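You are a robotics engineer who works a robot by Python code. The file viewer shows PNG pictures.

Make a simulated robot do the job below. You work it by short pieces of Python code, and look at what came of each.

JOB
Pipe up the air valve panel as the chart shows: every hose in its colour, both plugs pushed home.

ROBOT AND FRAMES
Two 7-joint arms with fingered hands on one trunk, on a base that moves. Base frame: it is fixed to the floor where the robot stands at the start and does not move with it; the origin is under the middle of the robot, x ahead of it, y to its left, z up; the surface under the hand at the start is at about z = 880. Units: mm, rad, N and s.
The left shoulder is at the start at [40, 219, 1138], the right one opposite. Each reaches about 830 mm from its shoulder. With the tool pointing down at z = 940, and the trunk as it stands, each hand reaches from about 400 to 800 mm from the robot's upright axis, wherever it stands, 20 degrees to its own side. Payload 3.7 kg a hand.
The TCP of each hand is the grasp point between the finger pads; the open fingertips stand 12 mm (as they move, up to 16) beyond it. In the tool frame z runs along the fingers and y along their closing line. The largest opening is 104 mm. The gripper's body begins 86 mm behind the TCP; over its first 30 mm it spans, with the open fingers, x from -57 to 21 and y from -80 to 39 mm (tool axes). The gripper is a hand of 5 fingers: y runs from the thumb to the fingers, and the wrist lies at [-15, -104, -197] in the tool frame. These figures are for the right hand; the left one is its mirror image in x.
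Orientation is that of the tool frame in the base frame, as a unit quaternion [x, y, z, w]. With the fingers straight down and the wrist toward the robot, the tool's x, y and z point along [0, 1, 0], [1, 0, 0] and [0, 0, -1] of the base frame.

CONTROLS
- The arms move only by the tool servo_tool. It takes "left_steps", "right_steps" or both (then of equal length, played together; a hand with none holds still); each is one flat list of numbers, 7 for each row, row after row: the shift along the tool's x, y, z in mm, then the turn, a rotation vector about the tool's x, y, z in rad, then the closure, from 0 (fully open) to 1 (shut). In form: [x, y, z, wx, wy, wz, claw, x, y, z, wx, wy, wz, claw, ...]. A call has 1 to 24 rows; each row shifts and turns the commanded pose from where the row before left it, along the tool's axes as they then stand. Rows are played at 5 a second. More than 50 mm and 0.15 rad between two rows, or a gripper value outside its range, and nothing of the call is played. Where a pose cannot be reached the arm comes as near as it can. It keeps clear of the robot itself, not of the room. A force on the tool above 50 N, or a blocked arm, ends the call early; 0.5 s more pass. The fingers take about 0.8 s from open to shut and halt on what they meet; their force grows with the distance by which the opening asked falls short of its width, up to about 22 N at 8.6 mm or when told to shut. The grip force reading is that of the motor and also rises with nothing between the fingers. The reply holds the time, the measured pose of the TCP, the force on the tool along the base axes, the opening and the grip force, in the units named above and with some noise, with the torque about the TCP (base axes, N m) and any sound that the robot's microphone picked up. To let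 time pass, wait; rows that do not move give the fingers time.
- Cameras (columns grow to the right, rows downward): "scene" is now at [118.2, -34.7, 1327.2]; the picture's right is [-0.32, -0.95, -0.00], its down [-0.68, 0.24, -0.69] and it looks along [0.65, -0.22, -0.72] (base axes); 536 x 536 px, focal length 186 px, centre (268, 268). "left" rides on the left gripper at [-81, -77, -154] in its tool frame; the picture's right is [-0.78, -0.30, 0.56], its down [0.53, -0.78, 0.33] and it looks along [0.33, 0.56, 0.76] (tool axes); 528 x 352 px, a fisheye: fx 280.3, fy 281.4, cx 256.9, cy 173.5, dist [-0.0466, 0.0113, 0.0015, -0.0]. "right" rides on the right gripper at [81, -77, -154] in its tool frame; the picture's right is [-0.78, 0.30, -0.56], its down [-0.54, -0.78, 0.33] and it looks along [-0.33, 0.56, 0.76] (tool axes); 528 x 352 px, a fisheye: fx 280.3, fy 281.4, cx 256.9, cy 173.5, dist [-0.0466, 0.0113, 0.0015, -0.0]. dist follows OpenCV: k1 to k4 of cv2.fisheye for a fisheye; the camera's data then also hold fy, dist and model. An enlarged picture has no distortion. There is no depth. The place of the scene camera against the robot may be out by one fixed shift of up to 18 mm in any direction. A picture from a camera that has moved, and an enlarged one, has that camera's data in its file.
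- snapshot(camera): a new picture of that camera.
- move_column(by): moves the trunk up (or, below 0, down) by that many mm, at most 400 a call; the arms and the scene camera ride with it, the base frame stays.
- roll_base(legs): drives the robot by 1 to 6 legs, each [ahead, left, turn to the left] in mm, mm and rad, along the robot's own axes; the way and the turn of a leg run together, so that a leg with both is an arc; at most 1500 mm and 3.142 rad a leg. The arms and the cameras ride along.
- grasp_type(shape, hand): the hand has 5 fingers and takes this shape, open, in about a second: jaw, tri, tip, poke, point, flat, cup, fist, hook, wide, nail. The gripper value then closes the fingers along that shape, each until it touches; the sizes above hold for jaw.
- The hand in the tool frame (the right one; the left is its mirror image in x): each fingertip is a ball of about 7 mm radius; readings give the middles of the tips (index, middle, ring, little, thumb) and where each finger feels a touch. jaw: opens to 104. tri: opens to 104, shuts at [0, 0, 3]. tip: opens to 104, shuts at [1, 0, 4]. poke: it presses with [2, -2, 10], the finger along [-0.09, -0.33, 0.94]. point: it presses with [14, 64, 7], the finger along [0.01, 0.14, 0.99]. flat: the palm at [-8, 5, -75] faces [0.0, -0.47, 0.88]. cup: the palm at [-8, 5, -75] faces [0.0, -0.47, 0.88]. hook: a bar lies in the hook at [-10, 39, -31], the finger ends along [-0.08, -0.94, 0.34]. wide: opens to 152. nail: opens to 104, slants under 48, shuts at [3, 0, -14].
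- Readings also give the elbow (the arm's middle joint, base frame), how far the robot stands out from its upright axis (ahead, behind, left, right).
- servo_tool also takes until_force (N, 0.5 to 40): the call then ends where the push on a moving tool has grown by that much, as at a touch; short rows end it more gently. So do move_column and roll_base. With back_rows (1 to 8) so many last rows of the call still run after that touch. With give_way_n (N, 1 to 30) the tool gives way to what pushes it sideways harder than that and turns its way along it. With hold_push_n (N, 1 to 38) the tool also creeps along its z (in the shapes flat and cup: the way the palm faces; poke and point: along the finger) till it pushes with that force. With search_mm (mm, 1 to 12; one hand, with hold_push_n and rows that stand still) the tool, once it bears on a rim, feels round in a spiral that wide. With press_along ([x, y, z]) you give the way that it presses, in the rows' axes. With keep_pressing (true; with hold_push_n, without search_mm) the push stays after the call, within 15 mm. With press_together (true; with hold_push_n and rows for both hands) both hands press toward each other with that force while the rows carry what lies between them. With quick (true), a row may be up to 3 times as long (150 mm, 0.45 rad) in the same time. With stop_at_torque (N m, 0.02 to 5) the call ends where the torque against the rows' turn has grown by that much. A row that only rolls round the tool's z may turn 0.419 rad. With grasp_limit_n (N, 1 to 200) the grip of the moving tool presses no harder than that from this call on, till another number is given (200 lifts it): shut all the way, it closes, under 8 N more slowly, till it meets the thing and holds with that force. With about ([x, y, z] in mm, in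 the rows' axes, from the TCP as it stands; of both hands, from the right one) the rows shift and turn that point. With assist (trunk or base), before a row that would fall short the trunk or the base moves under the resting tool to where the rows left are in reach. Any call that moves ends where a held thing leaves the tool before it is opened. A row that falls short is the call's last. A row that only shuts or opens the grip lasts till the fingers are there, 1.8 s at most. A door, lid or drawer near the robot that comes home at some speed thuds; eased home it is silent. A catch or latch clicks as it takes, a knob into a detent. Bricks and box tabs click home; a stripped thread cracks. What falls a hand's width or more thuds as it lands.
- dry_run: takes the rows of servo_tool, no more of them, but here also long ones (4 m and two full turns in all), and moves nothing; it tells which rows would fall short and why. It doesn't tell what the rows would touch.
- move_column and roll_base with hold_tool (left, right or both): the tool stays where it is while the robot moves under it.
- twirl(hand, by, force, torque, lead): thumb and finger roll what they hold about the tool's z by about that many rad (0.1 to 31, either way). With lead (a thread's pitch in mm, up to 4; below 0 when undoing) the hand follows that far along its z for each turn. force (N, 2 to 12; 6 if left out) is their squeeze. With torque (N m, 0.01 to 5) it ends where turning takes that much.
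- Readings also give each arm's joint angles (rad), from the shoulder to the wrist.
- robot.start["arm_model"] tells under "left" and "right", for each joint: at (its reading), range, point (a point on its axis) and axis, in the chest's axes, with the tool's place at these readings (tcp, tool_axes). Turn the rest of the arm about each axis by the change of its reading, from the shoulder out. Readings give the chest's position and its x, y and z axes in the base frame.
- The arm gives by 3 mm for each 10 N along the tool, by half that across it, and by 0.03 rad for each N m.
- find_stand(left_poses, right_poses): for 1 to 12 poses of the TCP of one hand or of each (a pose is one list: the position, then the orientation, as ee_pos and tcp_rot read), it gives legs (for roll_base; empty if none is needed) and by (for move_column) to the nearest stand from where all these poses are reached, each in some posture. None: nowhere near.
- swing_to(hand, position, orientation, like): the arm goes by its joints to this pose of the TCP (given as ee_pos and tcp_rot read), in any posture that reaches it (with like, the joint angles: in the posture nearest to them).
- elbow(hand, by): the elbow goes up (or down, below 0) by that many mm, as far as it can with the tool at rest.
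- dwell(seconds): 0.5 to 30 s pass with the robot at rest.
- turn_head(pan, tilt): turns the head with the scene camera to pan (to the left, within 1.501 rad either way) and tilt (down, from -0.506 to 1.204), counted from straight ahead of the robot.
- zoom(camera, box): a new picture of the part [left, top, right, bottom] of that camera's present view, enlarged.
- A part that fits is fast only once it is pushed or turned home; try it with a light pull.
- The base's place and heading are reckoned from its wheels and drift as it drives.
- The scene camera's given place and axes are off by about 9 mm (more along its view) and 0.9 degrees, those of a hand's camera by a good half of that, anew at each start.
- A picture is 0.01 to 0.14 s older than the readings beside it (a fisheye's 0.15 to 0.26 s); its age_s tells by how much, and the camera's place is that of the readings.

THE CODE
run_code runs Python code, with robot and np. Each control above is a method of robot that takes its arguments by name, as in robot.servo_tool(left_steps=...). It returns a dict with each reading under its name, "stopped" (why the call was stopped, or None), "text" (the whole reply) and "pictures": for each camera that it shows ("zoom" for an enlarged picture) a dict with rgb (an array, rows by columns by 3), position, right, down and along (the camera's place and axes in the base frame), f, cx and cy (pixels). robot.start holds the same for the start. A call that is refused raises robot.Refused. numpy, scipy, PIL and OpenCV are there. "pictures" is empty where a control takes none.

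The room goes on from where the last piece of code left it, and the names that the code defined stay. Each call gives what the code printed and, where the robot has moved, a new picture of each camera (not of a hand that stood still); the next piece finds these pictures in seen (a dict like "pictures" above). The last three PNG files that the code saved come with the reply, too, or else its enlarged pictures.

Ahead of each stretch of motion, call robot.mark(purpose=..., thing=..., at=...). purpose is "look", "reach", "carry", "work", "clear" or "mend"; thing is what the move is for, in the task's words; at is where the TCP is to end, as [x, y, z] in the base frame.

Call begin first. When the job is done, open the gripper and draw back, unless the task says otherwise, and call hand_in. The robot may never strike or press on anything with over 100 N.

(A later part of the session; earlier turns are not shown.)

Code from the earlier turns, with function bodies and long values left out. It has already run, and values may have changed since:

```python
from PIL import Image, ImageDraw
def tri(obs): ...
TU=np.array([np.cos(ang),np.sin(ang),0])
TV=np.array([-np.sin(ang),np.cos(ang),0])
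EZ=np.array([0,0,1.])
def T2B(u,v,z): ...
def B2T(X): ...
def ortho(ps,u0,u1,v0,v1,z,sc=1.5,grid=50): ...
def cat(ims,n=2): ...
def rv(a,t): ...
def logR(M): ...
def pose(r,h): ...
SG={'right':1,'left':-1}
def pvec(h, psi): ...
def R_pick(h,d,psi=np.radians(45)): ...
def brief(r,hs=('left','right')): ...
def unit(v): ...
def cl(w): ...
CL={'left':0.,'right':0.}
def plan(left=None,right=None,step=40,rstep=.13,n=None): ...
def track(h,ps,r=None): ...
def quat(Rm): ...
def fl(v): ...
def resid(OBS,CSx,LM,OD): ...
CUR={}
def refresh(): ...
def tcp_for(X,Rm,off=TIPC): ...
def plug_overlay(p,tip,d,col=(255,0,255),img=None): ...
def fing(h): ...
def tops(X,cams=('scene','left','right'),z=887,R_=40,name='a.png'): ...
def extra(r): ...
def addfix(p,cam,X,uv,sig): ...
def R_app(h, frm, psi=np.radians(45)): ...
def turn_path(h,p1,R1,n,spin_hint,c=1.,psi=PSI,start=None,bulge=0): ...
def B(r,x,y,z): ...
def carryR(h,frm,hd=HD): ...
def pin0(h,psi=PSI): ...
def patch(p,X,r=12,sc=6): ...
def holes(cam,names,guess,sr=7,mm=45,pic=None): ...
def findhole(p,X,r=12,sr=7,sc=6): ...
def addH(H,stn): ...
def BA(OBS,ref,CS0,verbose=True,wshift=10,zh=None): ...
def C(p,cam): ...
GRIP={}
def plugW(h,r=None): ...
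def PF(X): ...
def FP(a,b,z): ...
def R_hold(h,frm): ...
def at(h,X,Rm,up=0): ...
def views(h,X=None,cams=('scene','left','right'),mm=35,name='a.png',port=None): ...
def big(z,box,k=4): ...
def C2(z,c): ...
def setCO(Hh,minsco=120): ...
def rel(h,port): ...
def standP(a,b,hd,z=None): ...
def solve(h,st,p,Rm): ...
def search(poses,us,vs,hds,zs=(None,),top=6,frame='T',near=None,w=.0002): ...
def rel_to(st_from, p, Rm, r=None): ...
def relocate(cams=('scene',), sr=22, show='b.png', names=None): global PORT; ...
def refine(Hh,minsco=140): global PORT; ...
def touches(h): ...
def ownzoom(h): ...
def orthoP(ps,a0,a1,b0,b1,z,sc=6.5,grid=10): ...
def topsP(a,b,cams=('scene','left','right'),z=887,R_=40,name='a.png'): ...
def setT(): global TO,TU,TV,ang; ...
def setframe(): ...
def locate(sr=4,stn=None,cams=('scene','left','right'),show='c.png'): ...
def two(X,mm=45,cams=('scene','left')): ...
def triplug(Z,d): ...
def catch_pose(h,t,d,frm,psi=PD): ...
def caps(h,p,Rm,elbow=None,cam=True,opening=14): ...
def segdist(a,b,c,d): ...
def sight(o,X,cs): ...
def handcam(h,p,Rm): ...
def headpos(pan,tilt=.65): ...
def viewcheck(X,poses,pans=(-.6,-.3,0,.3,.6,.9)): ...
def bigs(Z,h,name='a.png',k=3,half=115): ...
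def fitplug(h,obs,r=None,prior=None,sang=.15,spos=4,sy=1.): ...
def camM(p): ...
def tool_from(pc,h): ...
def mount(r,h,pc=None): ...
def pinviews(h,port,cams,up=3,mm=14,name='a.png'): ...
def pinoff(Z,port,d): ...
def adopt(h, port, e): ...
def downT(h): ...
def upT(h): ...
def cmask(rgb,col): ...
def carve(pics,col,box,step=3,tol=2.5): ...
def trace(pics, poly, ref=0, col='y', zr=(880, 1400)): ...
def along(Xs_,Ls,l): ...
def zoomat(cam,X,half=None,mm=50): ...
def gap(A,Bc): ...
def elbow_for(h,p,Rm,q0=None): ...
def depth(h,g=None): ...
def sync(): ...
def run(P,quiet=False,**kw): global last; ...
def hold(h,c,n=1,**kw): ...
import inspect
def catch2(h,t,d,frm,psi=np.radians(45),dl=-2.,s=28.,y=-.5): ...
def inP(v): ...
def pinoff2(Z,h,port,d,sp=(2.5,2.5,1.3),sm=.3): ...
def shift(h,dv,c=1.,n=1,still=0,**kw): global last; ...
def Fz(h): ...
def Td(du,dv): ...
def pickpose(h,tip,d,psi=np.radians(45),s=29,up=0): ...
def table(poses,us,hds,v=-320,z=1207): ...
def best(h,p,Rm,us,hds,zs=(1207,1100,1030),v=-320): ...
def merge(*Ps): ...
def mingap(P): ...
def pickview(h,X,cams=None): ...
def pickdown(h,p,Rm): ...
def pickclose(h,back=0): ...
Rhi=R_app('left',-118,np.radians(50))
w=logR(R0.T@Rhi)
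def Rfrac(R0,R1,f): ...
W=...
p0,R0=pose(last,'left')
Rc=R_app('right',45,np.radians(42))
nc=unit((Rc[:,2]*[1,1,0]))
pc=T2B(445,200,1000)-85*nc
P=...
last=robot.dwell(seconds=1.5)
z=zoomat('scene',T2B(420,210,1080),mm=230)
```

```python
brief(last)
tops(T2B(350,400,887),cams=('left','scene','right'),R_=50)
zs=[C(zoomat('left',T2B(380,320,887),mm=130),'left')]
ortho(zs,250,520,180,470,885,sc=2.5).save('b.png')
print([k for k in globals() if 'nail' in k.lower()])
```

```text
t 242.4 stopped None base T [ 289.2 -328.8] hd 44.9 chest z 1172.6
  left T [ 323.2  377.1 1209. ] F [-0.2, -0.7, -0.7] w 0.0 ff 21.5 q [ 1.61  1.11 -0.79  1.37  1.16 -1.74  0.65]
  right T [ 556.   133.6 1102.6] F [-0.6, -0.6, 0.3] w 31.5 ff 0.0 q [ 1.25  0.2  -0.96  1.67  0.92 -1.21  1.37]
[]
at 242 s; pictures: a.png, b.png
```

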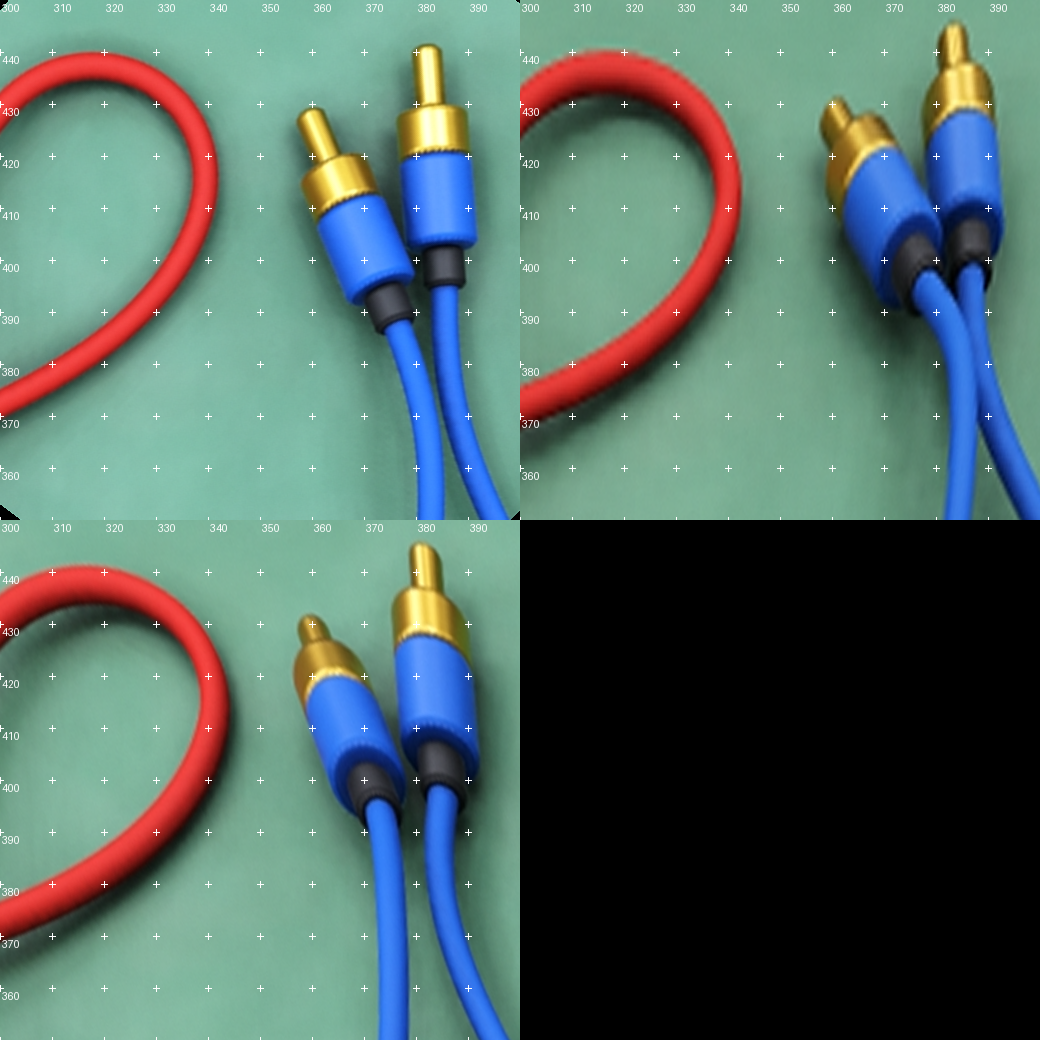

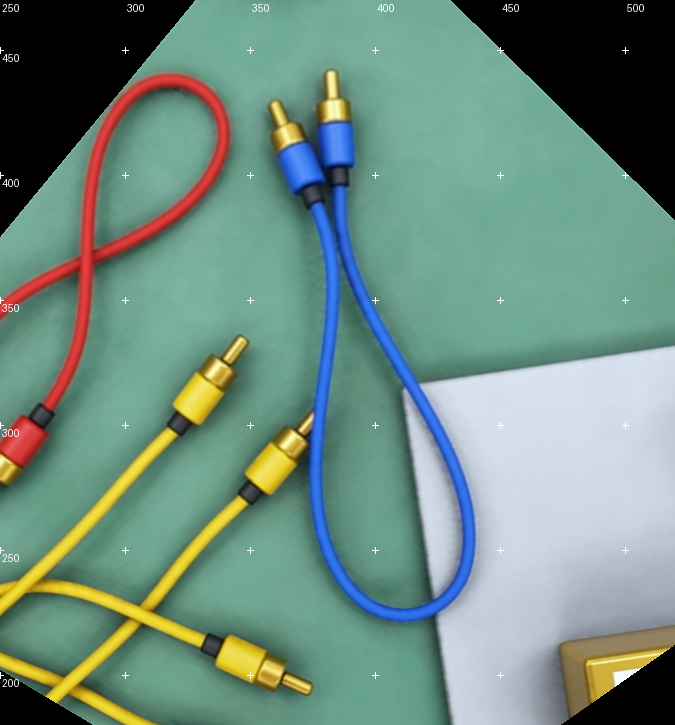

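```python
def triT(d,z=887):
    A=np.zeros((3,3));b=np.zeros(3);L=[]
    for c,(u,v) in d.items():
        o=C(CUR[c],c)['position'];e=unit(T2B(u,v,z)-o);M=np.eye(3)-np.outer(e,e);A+=M;b+=M@o;L.append((o,M))
    X=np.linalg.solve(A,b);return X,[round(float(np.linalg.norm(M@(X-o))),1) for o,M in L]
for nm,d in {'Ltip':dict(left=(359.8,427.5),scene=(360.5,427),right=(359.5,428.5)),'Lboot':dict(left=(375.5,387),scene=(378,397),right=(372.5,395)),'Rtip':dict(left=(382.3,440.5),scene=(383.5,442),right=(382,443)),'Rboot':dict(left=(385.5,395.5),scene=(387,399),right=(384.5,398.5))}.items():
    X,e=triT(d);print(nm,B2T(X),e)
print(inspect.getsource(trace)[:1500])
print(robot.start['text'][-1500:] if 'text' in robot.start else robot.start.keys())
```

```text
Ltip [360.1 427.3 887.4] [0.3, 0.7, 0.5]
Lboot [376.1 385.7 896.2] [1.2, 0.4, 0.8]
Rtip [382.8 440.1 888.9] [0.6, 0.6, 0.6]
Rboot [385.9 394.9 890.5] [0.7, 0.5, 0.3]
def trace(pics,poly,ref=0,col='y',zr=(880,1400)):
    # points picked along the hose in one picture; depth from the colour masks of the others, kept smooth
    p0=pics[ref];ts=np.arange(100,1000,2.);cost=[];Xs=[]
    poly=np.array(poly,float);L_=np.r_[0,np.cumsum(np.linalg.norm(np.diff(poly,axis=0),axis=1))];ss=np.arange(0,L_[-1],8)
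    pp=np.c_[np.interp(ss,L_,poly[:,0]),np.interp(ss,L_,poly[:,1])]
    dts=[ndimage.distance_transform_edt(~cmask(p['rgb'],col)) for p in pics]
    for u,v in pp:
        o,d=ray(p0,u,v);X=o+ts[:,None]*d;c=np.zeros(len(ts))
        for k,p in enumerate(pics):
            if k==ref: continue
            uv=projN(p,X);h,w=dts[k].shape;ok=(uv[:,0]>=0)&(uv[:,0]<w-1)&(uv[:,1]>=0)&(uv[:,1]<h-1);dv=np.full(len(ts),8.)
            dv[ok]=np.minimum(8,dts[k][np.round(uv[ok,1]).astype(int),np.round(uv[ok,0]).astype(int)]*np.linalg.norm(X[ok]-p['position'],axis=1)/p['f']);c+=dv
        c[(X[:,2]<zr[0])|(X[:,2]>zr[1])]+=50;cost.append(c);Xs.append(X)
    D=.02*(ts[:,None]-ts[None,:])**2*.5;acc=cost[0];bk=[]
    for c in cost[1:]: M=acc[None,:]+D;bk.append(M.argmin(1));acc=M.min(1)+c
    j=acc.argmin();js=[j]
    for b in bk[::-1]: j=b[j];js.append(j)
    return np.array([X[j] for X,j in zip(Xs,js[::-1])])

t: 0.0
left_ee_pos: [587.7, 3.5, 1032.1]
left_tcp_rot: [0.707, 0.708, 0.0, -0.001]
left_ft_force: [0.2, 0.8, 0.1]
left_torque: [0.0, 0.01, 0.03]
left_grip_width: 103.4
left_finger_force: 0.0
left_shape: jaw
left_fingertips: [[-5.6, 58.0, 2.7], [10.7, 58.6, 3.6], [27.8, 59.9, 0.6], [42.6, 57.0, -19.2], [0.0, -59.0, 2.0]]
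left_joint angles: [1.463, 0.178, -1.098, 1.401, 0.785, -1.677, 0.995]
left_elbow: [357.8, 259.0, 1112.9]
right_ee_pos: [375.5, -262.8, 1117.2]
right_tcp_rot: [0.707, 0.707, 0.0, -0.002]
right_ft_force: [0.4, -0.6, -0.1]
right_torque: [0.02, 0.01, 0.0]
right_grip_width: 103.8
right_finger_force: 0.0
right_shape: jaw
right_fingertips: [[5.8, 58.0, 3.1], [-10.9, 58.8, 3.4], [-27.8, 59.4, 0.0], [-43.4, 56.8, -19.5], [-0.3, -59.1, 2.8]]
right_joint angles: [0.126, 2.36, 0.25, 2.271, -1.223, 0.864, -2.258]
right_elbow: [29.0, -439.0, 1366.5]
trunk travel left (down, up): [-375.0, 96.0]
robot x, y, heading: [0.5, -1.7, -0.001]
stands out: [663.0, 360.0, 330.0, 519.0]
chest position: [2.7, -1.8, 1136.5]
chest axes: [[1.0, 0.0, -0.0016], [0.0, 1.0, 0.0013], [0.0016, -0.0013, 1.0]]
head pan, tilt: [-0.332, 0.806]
at 242 s; pictures: none, as the robot has not moved
```

```python
def R_vert(yw):
    yw=unit(np.array([yw[0],yw[1],0.]));return np.c_[np.cross(yw,-EZ),yw,-EZ]
tip=T2B(382.8,440.1,889.5);dpl=unit((T2B(382.8,440.1,0)-T2B(385.9,394.9,0)))
Rn=R_vert(-np.cross(EZ,dpl));print(B2T(T2B(0,0,0)+Rn[:,1]))
ph=tip-12*dpl+60*EZ
viewcheck(tip-25*dpl,{'left':(ph-55*EZ,Rn),'right':pose(last,'right')},pans=(.3,.75))
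print(np.degrees(np.linalg.norm(logR(pose(last,'left')[1].T@Rn))))
print('chart clearance',[ (np.round(PF(a)),r) for a,b,r in caps('left',ph-55*EZ,Rn,opening=24) if PF(a)[0]+r>-70])
```

```text
[1.  0.1 0. ]
  margins {'left': ('0.60', '0'), 'right': ('0.60', '0')}
  scene sight by pan {0.3: 9.1, 0.75: 9.1}
  cam left px [276.1 216. ] sight 9.1 az 37 el 57 dist 189
  cam right px [143.8 184.9] sight 9.1 az 105 el 43 dist 558
  hand gap 290
70.65201741392697
chart clearance [(array([-50., 333., 890.]), 8), (array([-44., 332., 914.]), 9), (array([-39., 332., 942.]), 11), (array([-38., 342., 940.]), 9), (array([-36., 359., 942.]), 9), (array([-38., 377., 952.]), 9), (array([-38., 342., 940.]), 10), (array([-36., 359., 942.]), 10), (array([-38., 377., 952.]), 10), (array([ -56.,  368., 1000.]), 24), (array([ -58.,  333., 1000.]), 24)]
at 242 s; pictures: none, as the robot has not moved
```

```python
ph=tip-20*dpl+45*EZ
robot.mark(purpose='mend',thing='plug of the dropped blue hose',at=fl(ph))
last=robot.grasp_type(shape='nail',hand='left');CL['left']=0.;sync()
P=plan(left=[(ph+70*EZ-25*TU,Rfrac(pose(last,'left')[1],Rn,.9),cl(30)),(ph,Rn,cl(24))],step=40);track('left',P['left'])
run(P);fing('left');print(last['left_fingertips'])
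refresh();p,Rm=pose(last,'left')
cat([zoomat(c,p-15*EZ,mm=50) for c in('scene','right','left')],3).save('a.png')
```

```text
track left end [ 1.21  0.89 -0.89  0.77  1.65 -1.3  -0.98] min margin 0.36 maxerr 0.0
   left err [ 0.5 -0.7  0.2] rot 0.001
  left tips [-2.3, 20.6, -13.6] [-1.9, -20.9, -15.5] touch None w 27.3 ff 2.0 F [0.1, 0.6, -0.2]
[[-2.3, 20.6, -13.6], [8.5, -3.4, -46.9], [24.4, -6.9, -55.0], [36.1, -7.4, -60.9], [-1.9, -20.9, -15.5]]
at 248 s; pictures: scene, left, a.png
```

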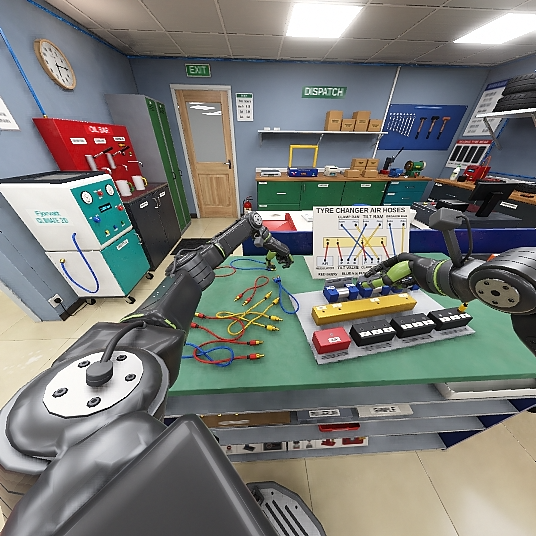

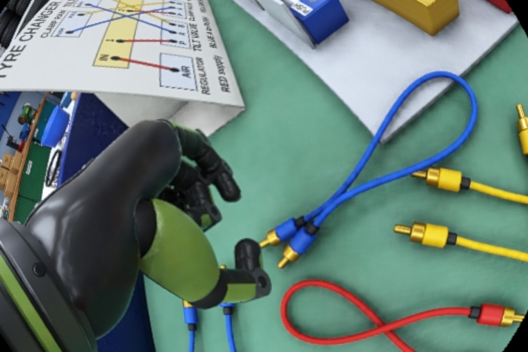

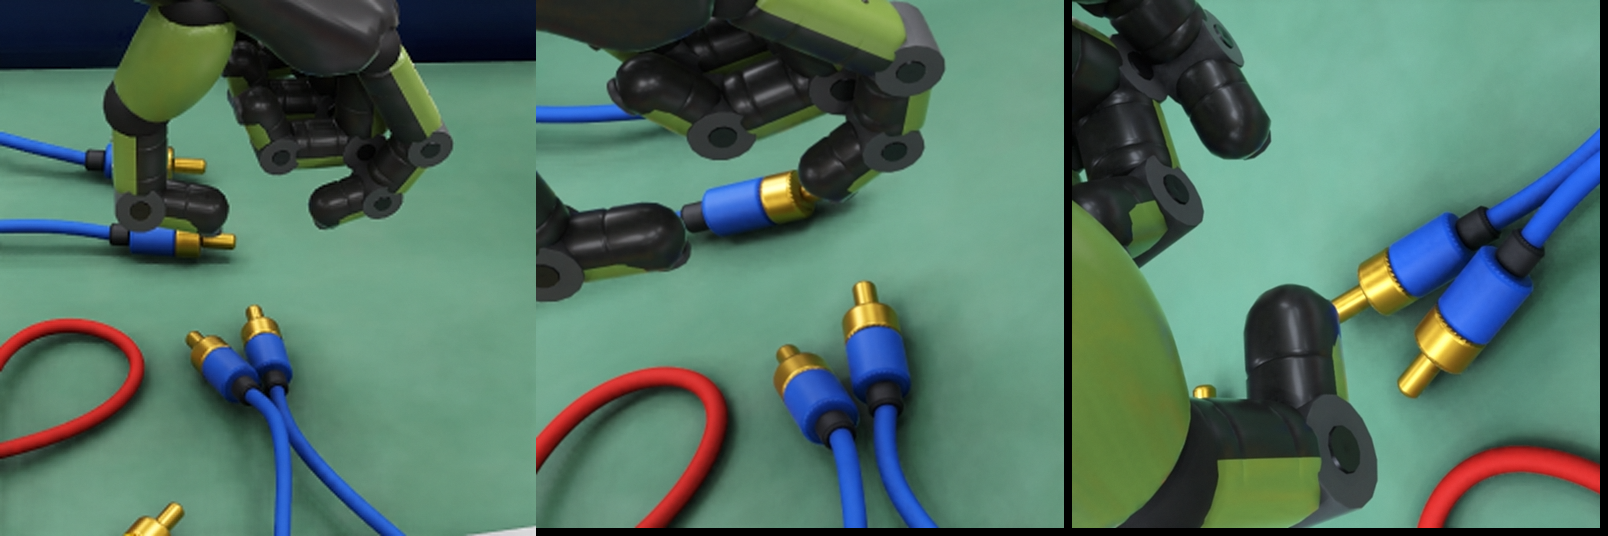

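```python
last=robot.grasp_type(shape='tip',hand='left');CL['left']=0.;sync()
ZT=882.3
def pickpose(h,tip,d,psi=np.radians(45),s=29,up=0,zt=None):
    Rm=R_pick(h,d,psi);tc=np.array([.6*SG[h],0,3.8]);X=np.array(tip,float)-s*unit(np.array([d[0],d[1],0]));p=X-Rm@tc
    p[2]=(zt or ZT)+12.1*np.sin(psi)+3.4*np.cos(psi)+up
    return p,Rm
pa,Ra=pickpose('left',tip,dpl,np.radians(78),s=10)
pa=pa+2.0*Ra[:,1]
print(B2T(pa),B2T(pa+Ra@np.array([0,-18,3])))
robot.mark(purpose='reach',thing='plug of the blue hose',at=fl(pa))
run(plan(left=[(pa+30*EZ,Ra,cl(22)),(pa+14*EZ,Ra,cl(22))],step=15,n=[2,2]))
pickview('left',tip-20*dpl,cams=('left','scene','right'));fing('left')
```

```text
[385.5 430.1 894.8] [367.5 429.4 891.9]
   left err [-3.5 -0.6 -0.8] rot 0.005
index [403.8 430.1 904.8] thumb [360.3 427.8 905.1]
  left tips [-0.9, 21.7, 3.1] [-0.3, -21.8, 3.0] touch None w 29.4 ff 0.2 F [-0.3, -1.1, 0.4]
at 252 s; pictures: scene, left, a.png
```

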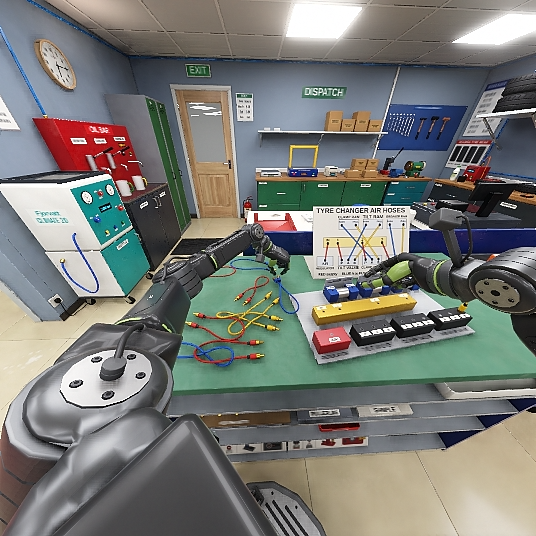

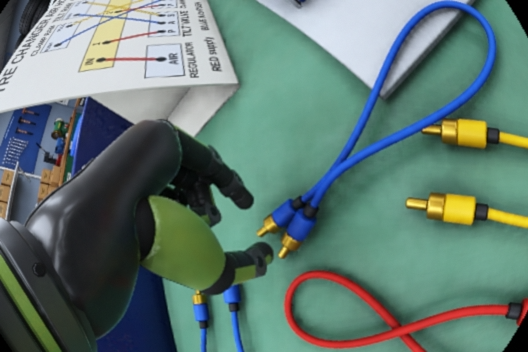

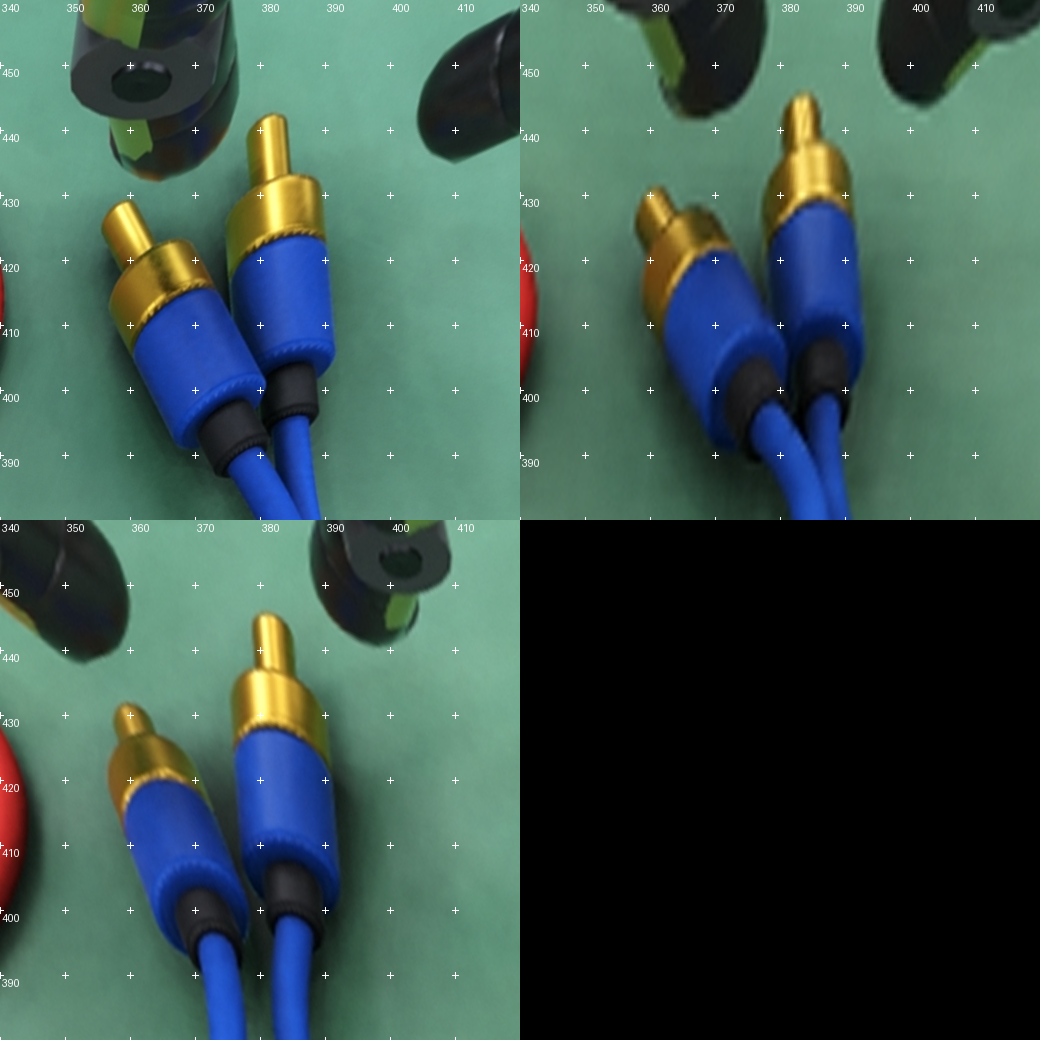

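```python
hold('left',cl(22),n=1);fing('left')
yt=last['left_fingertips'][4][1]
pa=T2B(369,433,0)-Ra@np.array([0,yt,3]);pa[2]=894.8
pb=pa-21*dpl-.5*Ra[:,1]
run({'left':[(pa+10*EZ,Ra,cl(22)),(pa+4*EZ,Ra,cl(22)),(pa+1.5*EZ,Ra,cl(22))]+[(pa+(pb-pa)*f+1.5*EZ,Ra,cl(22)) for f in(.25,.5,.75,1)]},until_force=4)
fing('left');pickview('left',tip-25*dpl,cams=('left','scene','right'))
```

```text
left tips [-0.1, 17.4, 4.0] [-0.5, -19.1, 2.6] touch None w 22.4 ff 0.2 F [-0.4, -0.3, 0.4]
   left err [1.9 1.2 0.7] rot 0.005
  left tips [-0.1, 17.4, 4.0] [-0.5, -19.1, 2.6] touch [None, None, None, None, [-6.9, -21.8, 3.2]] w 22.4 ff 0.1 F [-0.4, -0.2, 0.2]
index [408.1 416.  893. ] thumb [371.7 413.  894.4]
at 256 s; pictures: scene, left, a.png
```

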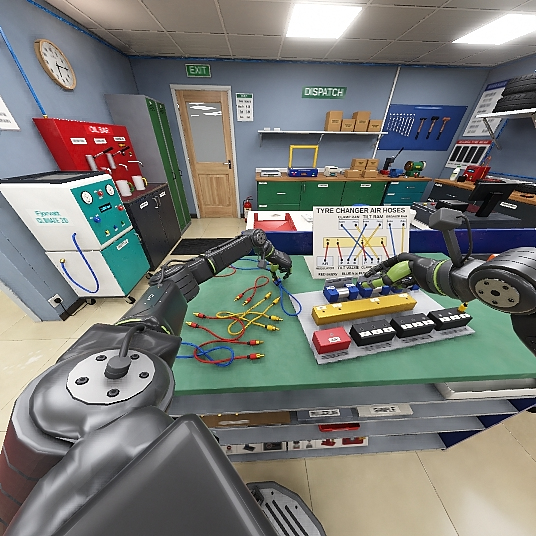

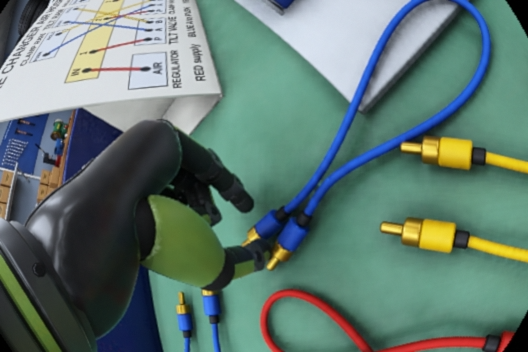

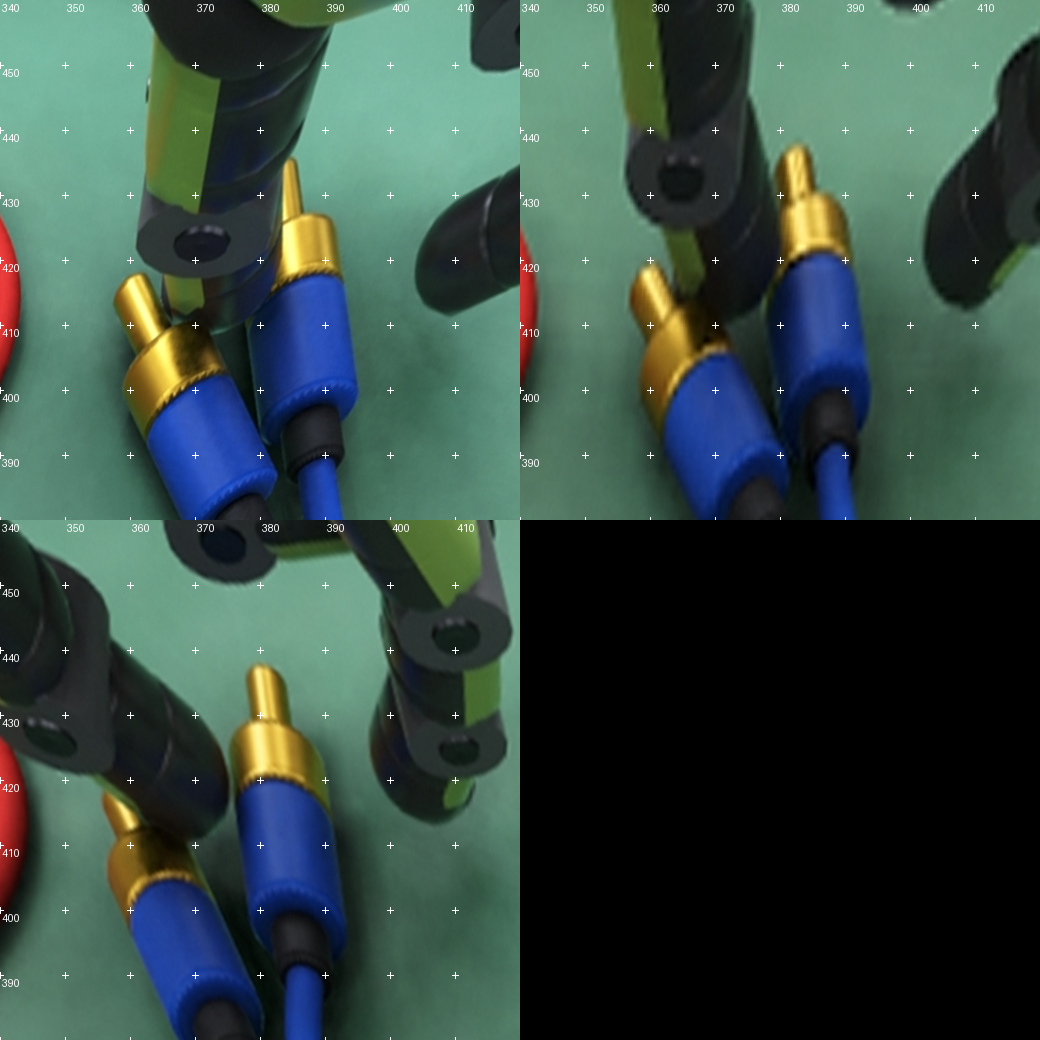

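```python
tip=T2B(383.3,432.8,889.5);dpl=Td(383.3-388,433-389)
p0,R0=pose(last,'left')
pb,Rb=pickpose('left',tip,dpl,np.radians(78),s=30)
print(B2T(p0),B2T(pb))
run({'left':[(p0-4*TU-1*TV-1*EZ,R0,cl(34)),(p0-8*TU-5*TV-1*EZ,Rb,cl(40)),(pb-1*TU+2*TV+.5*EZ,Rb,cl(36)),(pb+1.5*TU+.5*EZ,Rb,cl(26))]},until_force=4)
fing('left');pickview('left',tip-25*dpl,cams=('left','scene','right'))
```

```text
[390.8 414.1 897. ] [386.5 402.8 894.8]
   left err [-0.6 -0.1  0.2] rot 0.008
  left tips [-1.9, 18.0, 3.7] [-0.3, -18.7, 1.8] touch None w 30.5 ff 7.3 F [-0.7, 0.0, 0.3]
index [405.4 403.5 891.6] thumb [368.8 400.5 893.7]
at 257 s; pictures: scene, left, a.png
```

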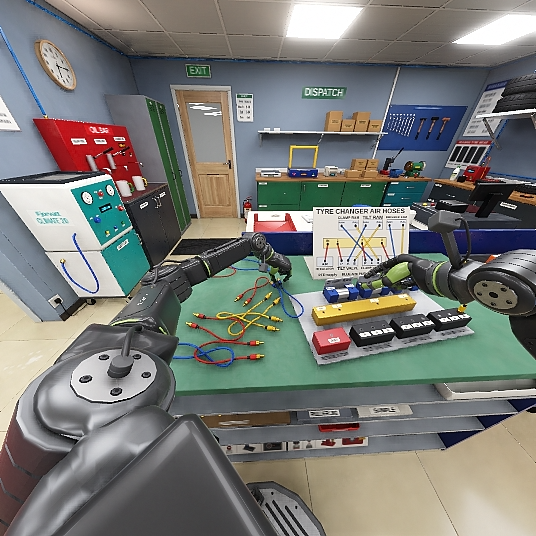

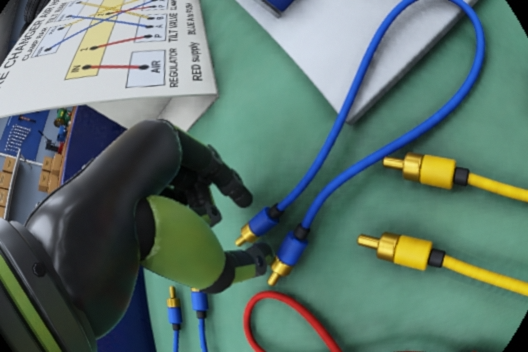

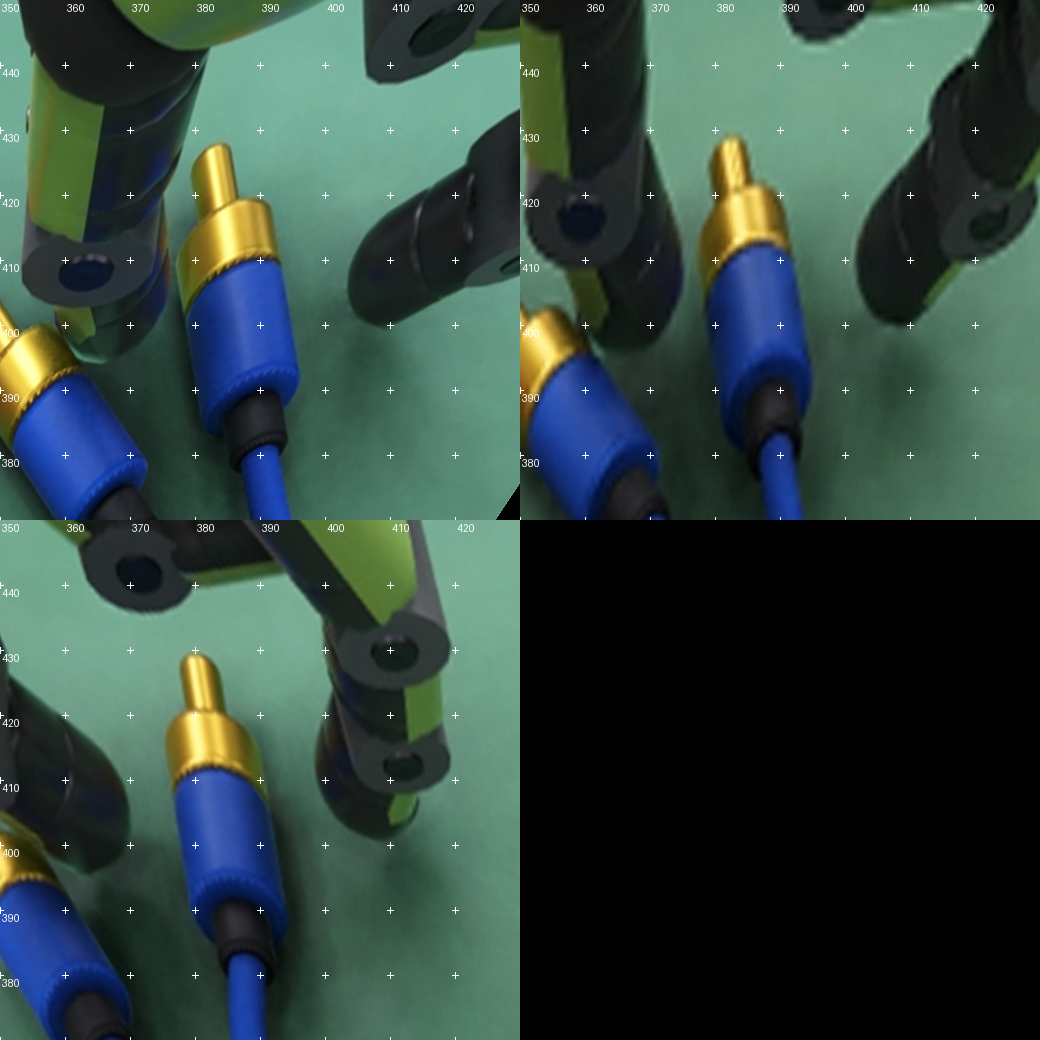

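```python
tip=T2B(381.8,425,889.5);dpl=Td(381.5-388.5,425-381)
pb,Rb=pickpose('left',tip,dpl,np.radians(78),s=30)
run({'left':[(pb+.5*EZ+1.0*TU,Rb,cl(21)),(pb-1.5*EZ+1.0*TU,Rb,cl(21)),(pb-3*EZ+1.0*TU,Rb,cl(21))]},until_force=2);fing('left')
hold('left',1.,n=2,grasp_limit_n=3.5);fing('left')
shift('left',20*EZ,n=3);fing('left')
tops(T2B(370,395,887),cams=('left','scene','right'),R_=50)
```

```text
>> ["stopped in row 3 (left hand): the force on the tool changed by as much as was asked; the commanded pose now lies on the row's line, as far along as the tool got"]
   left err [ 0.8 -0.4  1.3] rot 0.006
  left tips [-0.2, 16.9, 3.8] [0.0, -18.2, 3.0] touch None w 21.2 ff 0.0 F [0.7, -0.5, 0.1]
  left tips [-0.2, 11.3, 3.6] [0.2, -12.5, 2.1] touch [[-1.3, 6.1, 6.1], None, None, None, [0.2, -8.2, 4.5]] w 7.3 ff 3.7 F [0.2, -0.7, 1.0]
  left tips [-1.1, 10.1, 3.9] [0.0, -14.6, 2.8] touch [[-0.6, 5.6, 6.4], None, None, None, [-0.1, -8.0, 3.5]] w 8.9 ff 3.7 F [0.5, -0.5, 0.2]
at 261 s; pictures: scene, left, a.png
```

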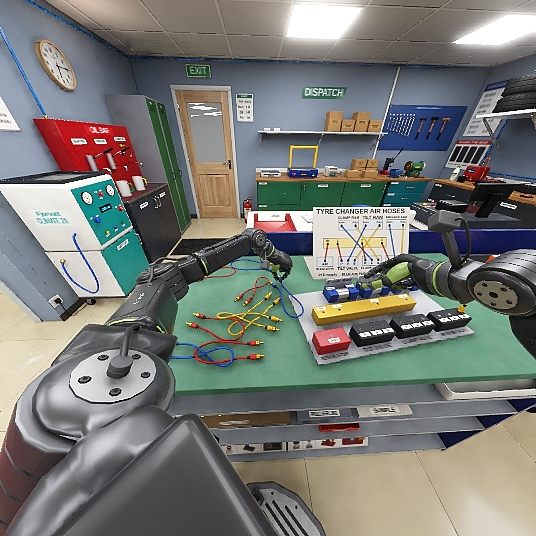

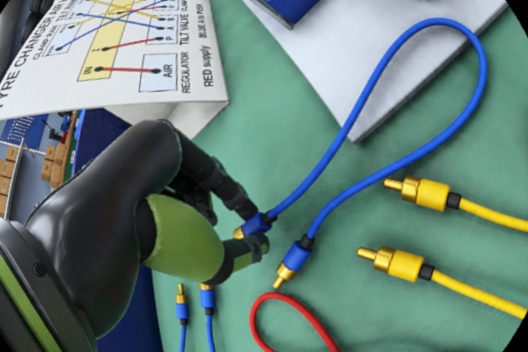

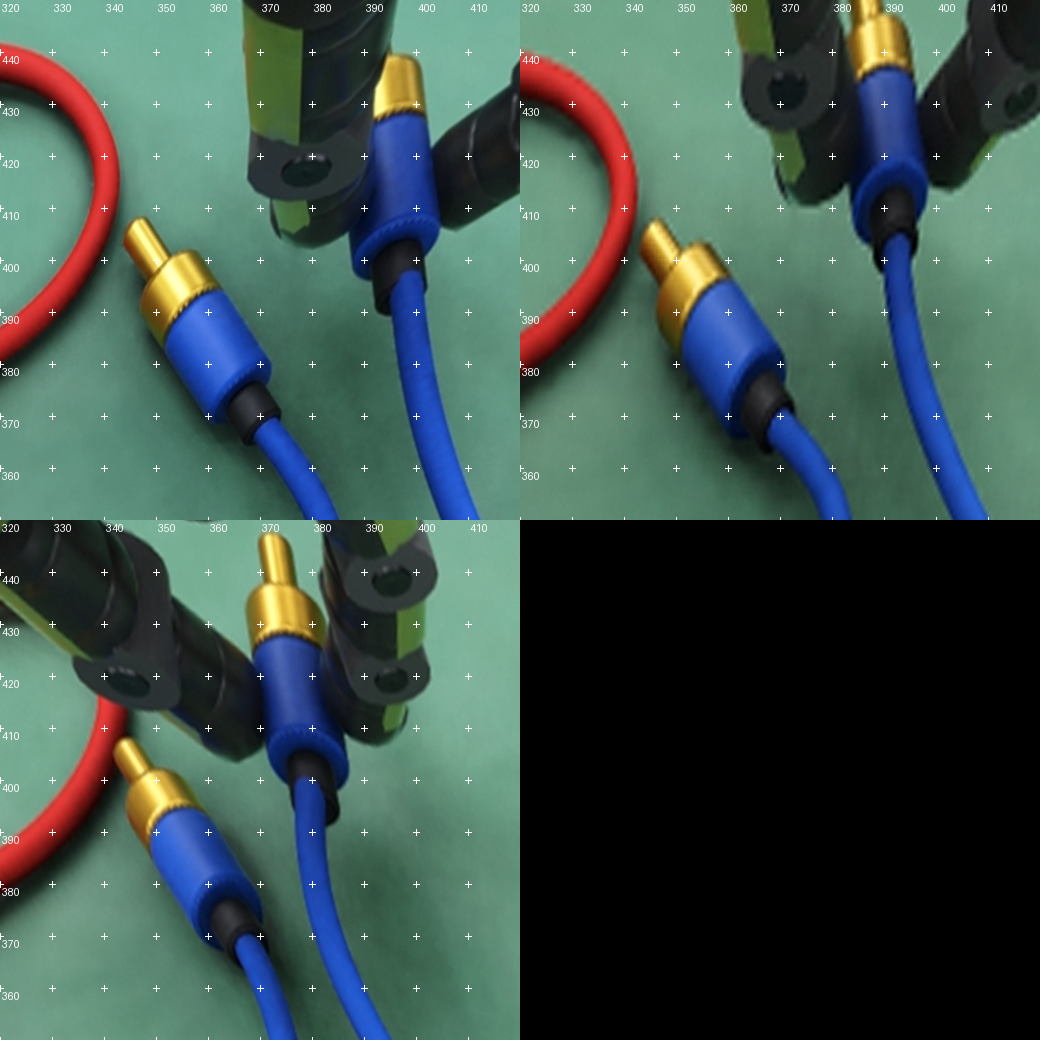

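```python
tw=T2B(345,405,889.3);dw=Td(-24.5,39)
def ballpose(h,X,d,psi,c=1.):
    Rm=R_pick(h,d,np.radians(psi));return (np.array(X)-Rm@np.array([.6*SG[h],0,3.8]),Rm,c)
yo=(last['left_fingertips'][0][1]+last['left_fingertips'][4][1])/2;print(yo)
Xs=tw-26*dw;Xs[2]=0;Xs=Xs-yo*R_pick('left',dw)[:,1]*.6
robot.mark(purpose='work',thing='seat the blue plug deeper in the pinch',at=fl(Xs+904*EZ))
run(plan(left=[ballpose('left',Xs+911*EZ,dw,76)],step=12),quiet=True)
run({'left':[ballpose('left',Xs+z*EZ,dw,76) for z in(908,906,904,902)]},until_force=1.5);fing('left')
def ballW(h): p,Rm=pose(last,h);return p+Rm@np.array([.6*SG[h],0,3.8])
print(B2T(ballW('left')))
refresh();cat([zoomat(c,ballW('left')-5*EZ,mm=30) for c in('scene','right','left')],3).save('a.png')
```

```text
-2.25
   left err [ 1.7 -1.6  1.4] rot 0.010
  left tips [-1.1, 10.1, 3.9] [1.2, -13.9, 3.0] touch [[-1.4, 4.5, 6.2], None, None, None, [0.4, -8.5, 3.6]] w 8.9 ff 3.8 F [0.8, 0.5, -0.4]
[361.9 382.3 903.4]
at 264 s; pictures: scene, left, a.png
```

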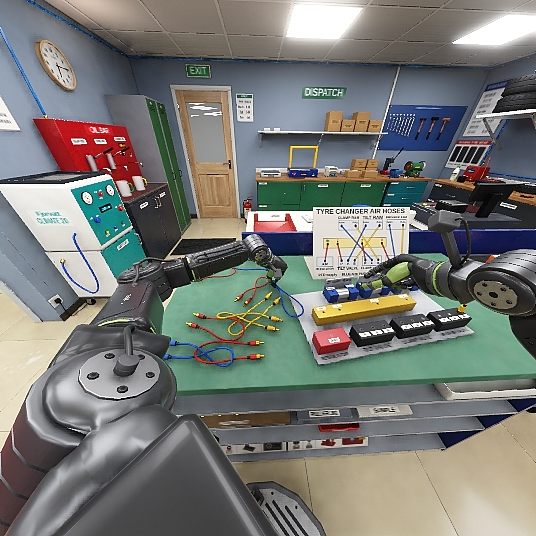

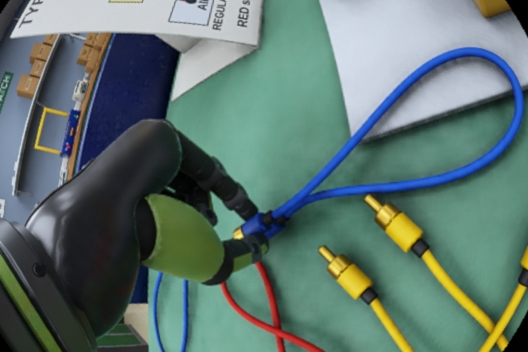

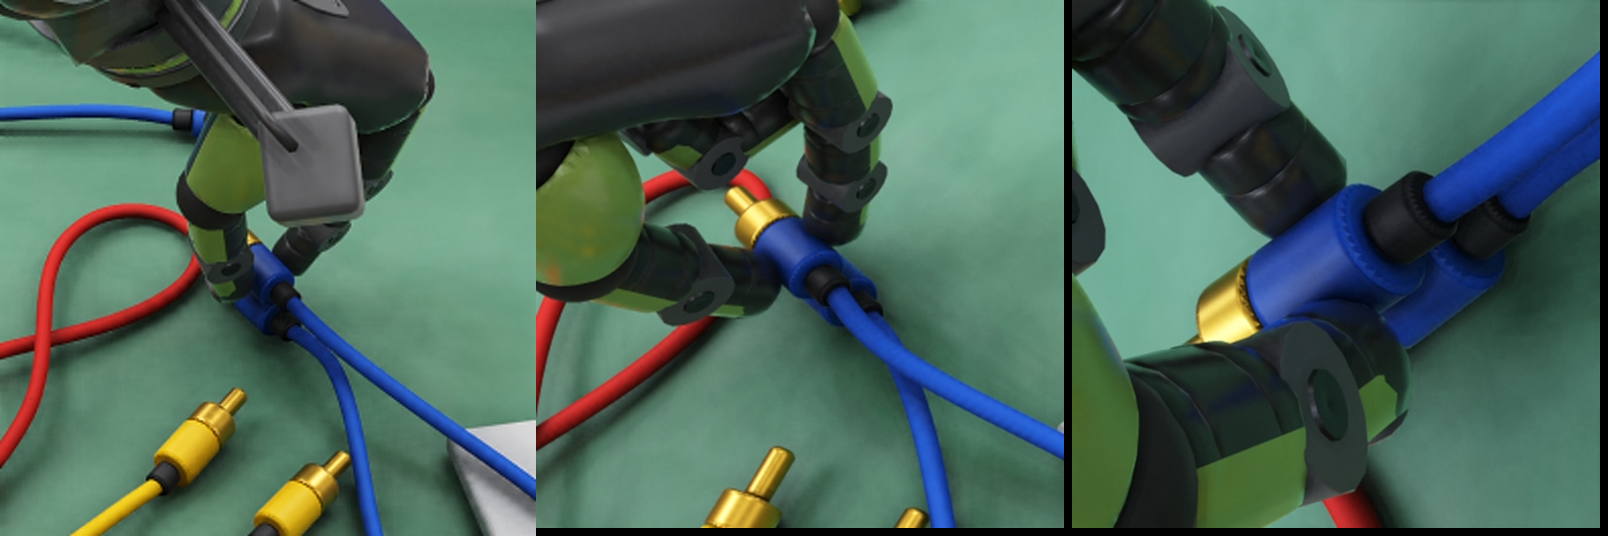

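```python
Z={c:zoomat(c,ballW('left')-5*EZ,mm=30) for c in('scene','right','left')}
X,e=tri([(C(Z['scene'],'scene'),291,296),(C(Z['right'],'right'),296,290),(C(Z['left'],'left'),360,200)]);print('held boot',B2T(X),e)
X,e=tri([(C(Z['scene'],'scene'),290,328),(C(Z['right'],'right'),336,310),(C(Z['left'],'left'),436,222)]);print('twin boot',B2T(X),e)
pt=pvec('left',np.radians(76));GRIP['left']=(np.array([-.6,-2,5.5])+29*pt,pt)
fitplug('left',[(Z['right'],'right',0,(197,195)),(Z['right'],'right',47,(296,290)),(Z['scene'],'scene',47,(291,296)),(Z['left'],'left',47,(360,200))]);depth('left')
print(B2T(plugW('left')[0]-29*plugW('left')[1]))
```

```text
held boot [367.9 363.4 905.2] [1.2, 0.8, 1.8]
twin boot [367.9 369.9 886. ] [0.8, 1.2, 1.9]
left tip [29.  -2.8  9.4] centre [-0.3 -3.7  3.1] y0 -2.0 psi 77.8 side 1.8 res/sigma [ 0.1 -0.1  0.8 -0.1  0.5  0.3 -1.8  1.3]
   left depth offset -0.8 (+ is outward), grip 30.0 from tip, y -3.7
[358.2 381.2 904.2]
at 264 s; pictures: 1054_zoom.png, 1055_zoom.png, 1056_zoom.png
```

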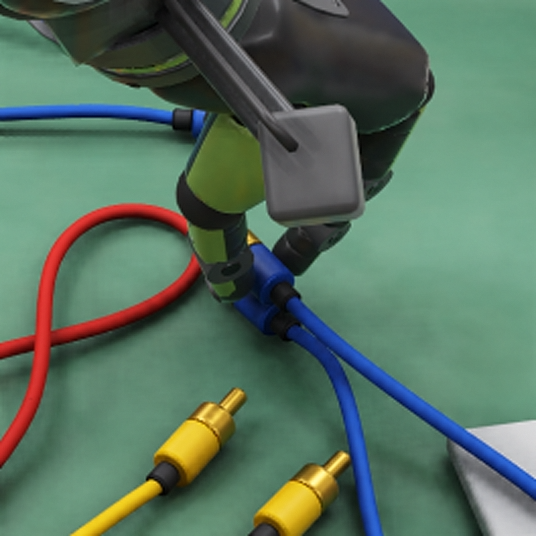

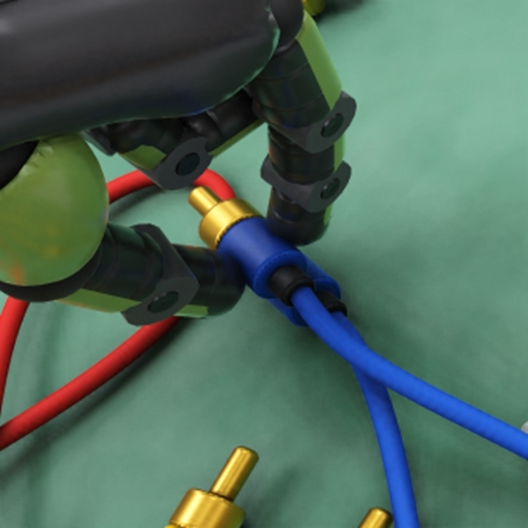

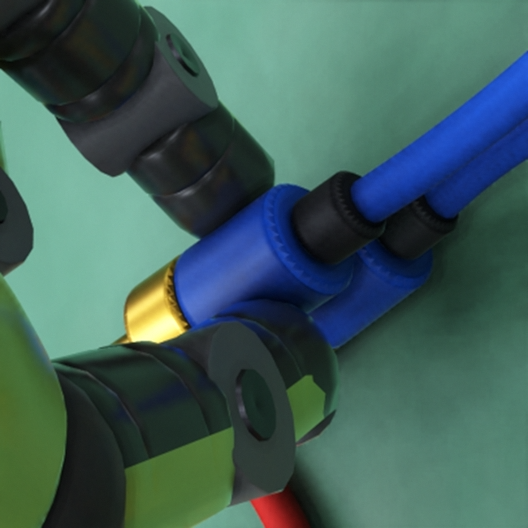

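```python
Xb=ballW('left')-.7*TU
run({'left':[ballpose('left',Xb-z*EZ,dw,76) for z in(1.5,3,4.5,6,7.5)]},until_force=1.5);fing('left')
Xb=ballW('left');print(B2T(Xb))
Z={};refresh()
for c in('right','left'): Z[c]=zoomat(c,ballW('left')-5*EZ,mm=30)
cat(list(Z.values()),2).save('a.png')
```

```text
>> ["stopped in row 2 (left hand): the force on the tool changed by as much as was asked; the commanded pose now lies on the row's line, as far along as the tool got"]
   left err [-0.6  0.7  7.4] rot 0.001
  left tips [-1.2, 11.0, 5.3] [0.5, -12.8, 3.5] touch [[-1.5, 6.1, 5.9], None, None, None, [-0.1, -6.4, 5.6]] w 7.7 ff 3.7 F [-0.2, 0.8, 1.1]
[360.5 382.9 903.4]
at 265 s; pictures: scene, a.png
```

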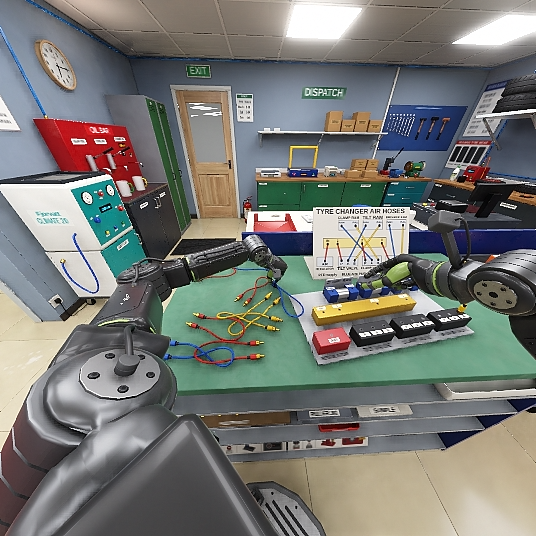

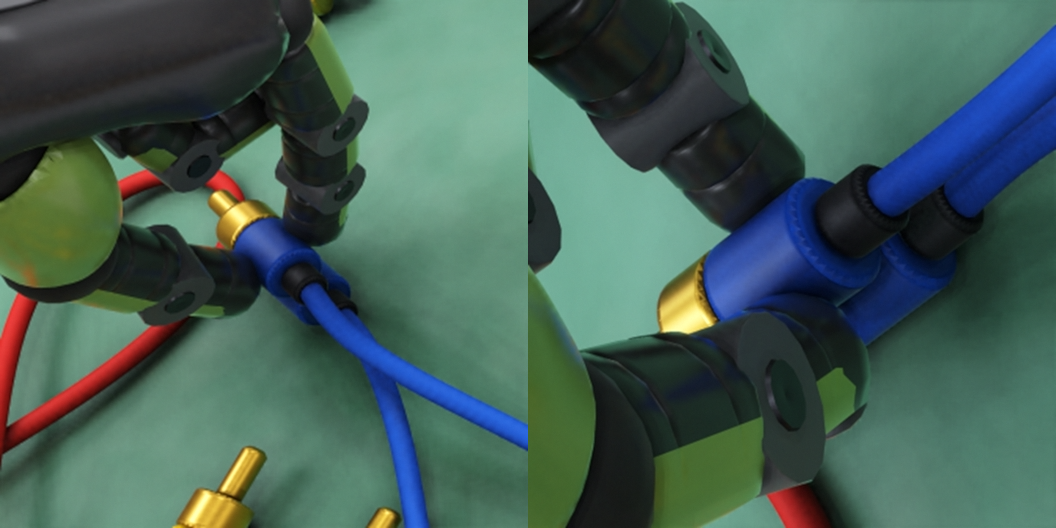

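```python
P=[ballpose('left',Xb-z*EZ,dw,ps) for z,ps in((1,72),(2,66),(3,60),(4,54),(4.5,49),(5,46))]
track('left',P)
run({'left':P},grasp_limit_n=1.5);fing('left');print(B2T(ballW('left')))
Z={};refresh()
for c in('scene','right','left'): Z[c]=zoomat(c,ballW('left')-5*EZ,mm=30)
cat(list(Z.values()),3).save('a.png')
```

```text
track left end [ 0.82  1.09 -0.98  1.77  0.32 -1.17  0.31] min margin 0.74 maxerr 0.0
   left err [-1.9 -0.4 -0.6] rot 0.005
  left tips [-1.2, 11.7, 4.6] [0.8, -13.6, 2.9] touch [[-0.4, 5.6, 4.1], None, None, None, [-0.5, -8.1, 3.7]] w 9.5 ff 1.7 F [0.4, -0.5, 1.8]
[358.7 382.3 897.8]
at 266 s; pictures: scene, left, a.png
```

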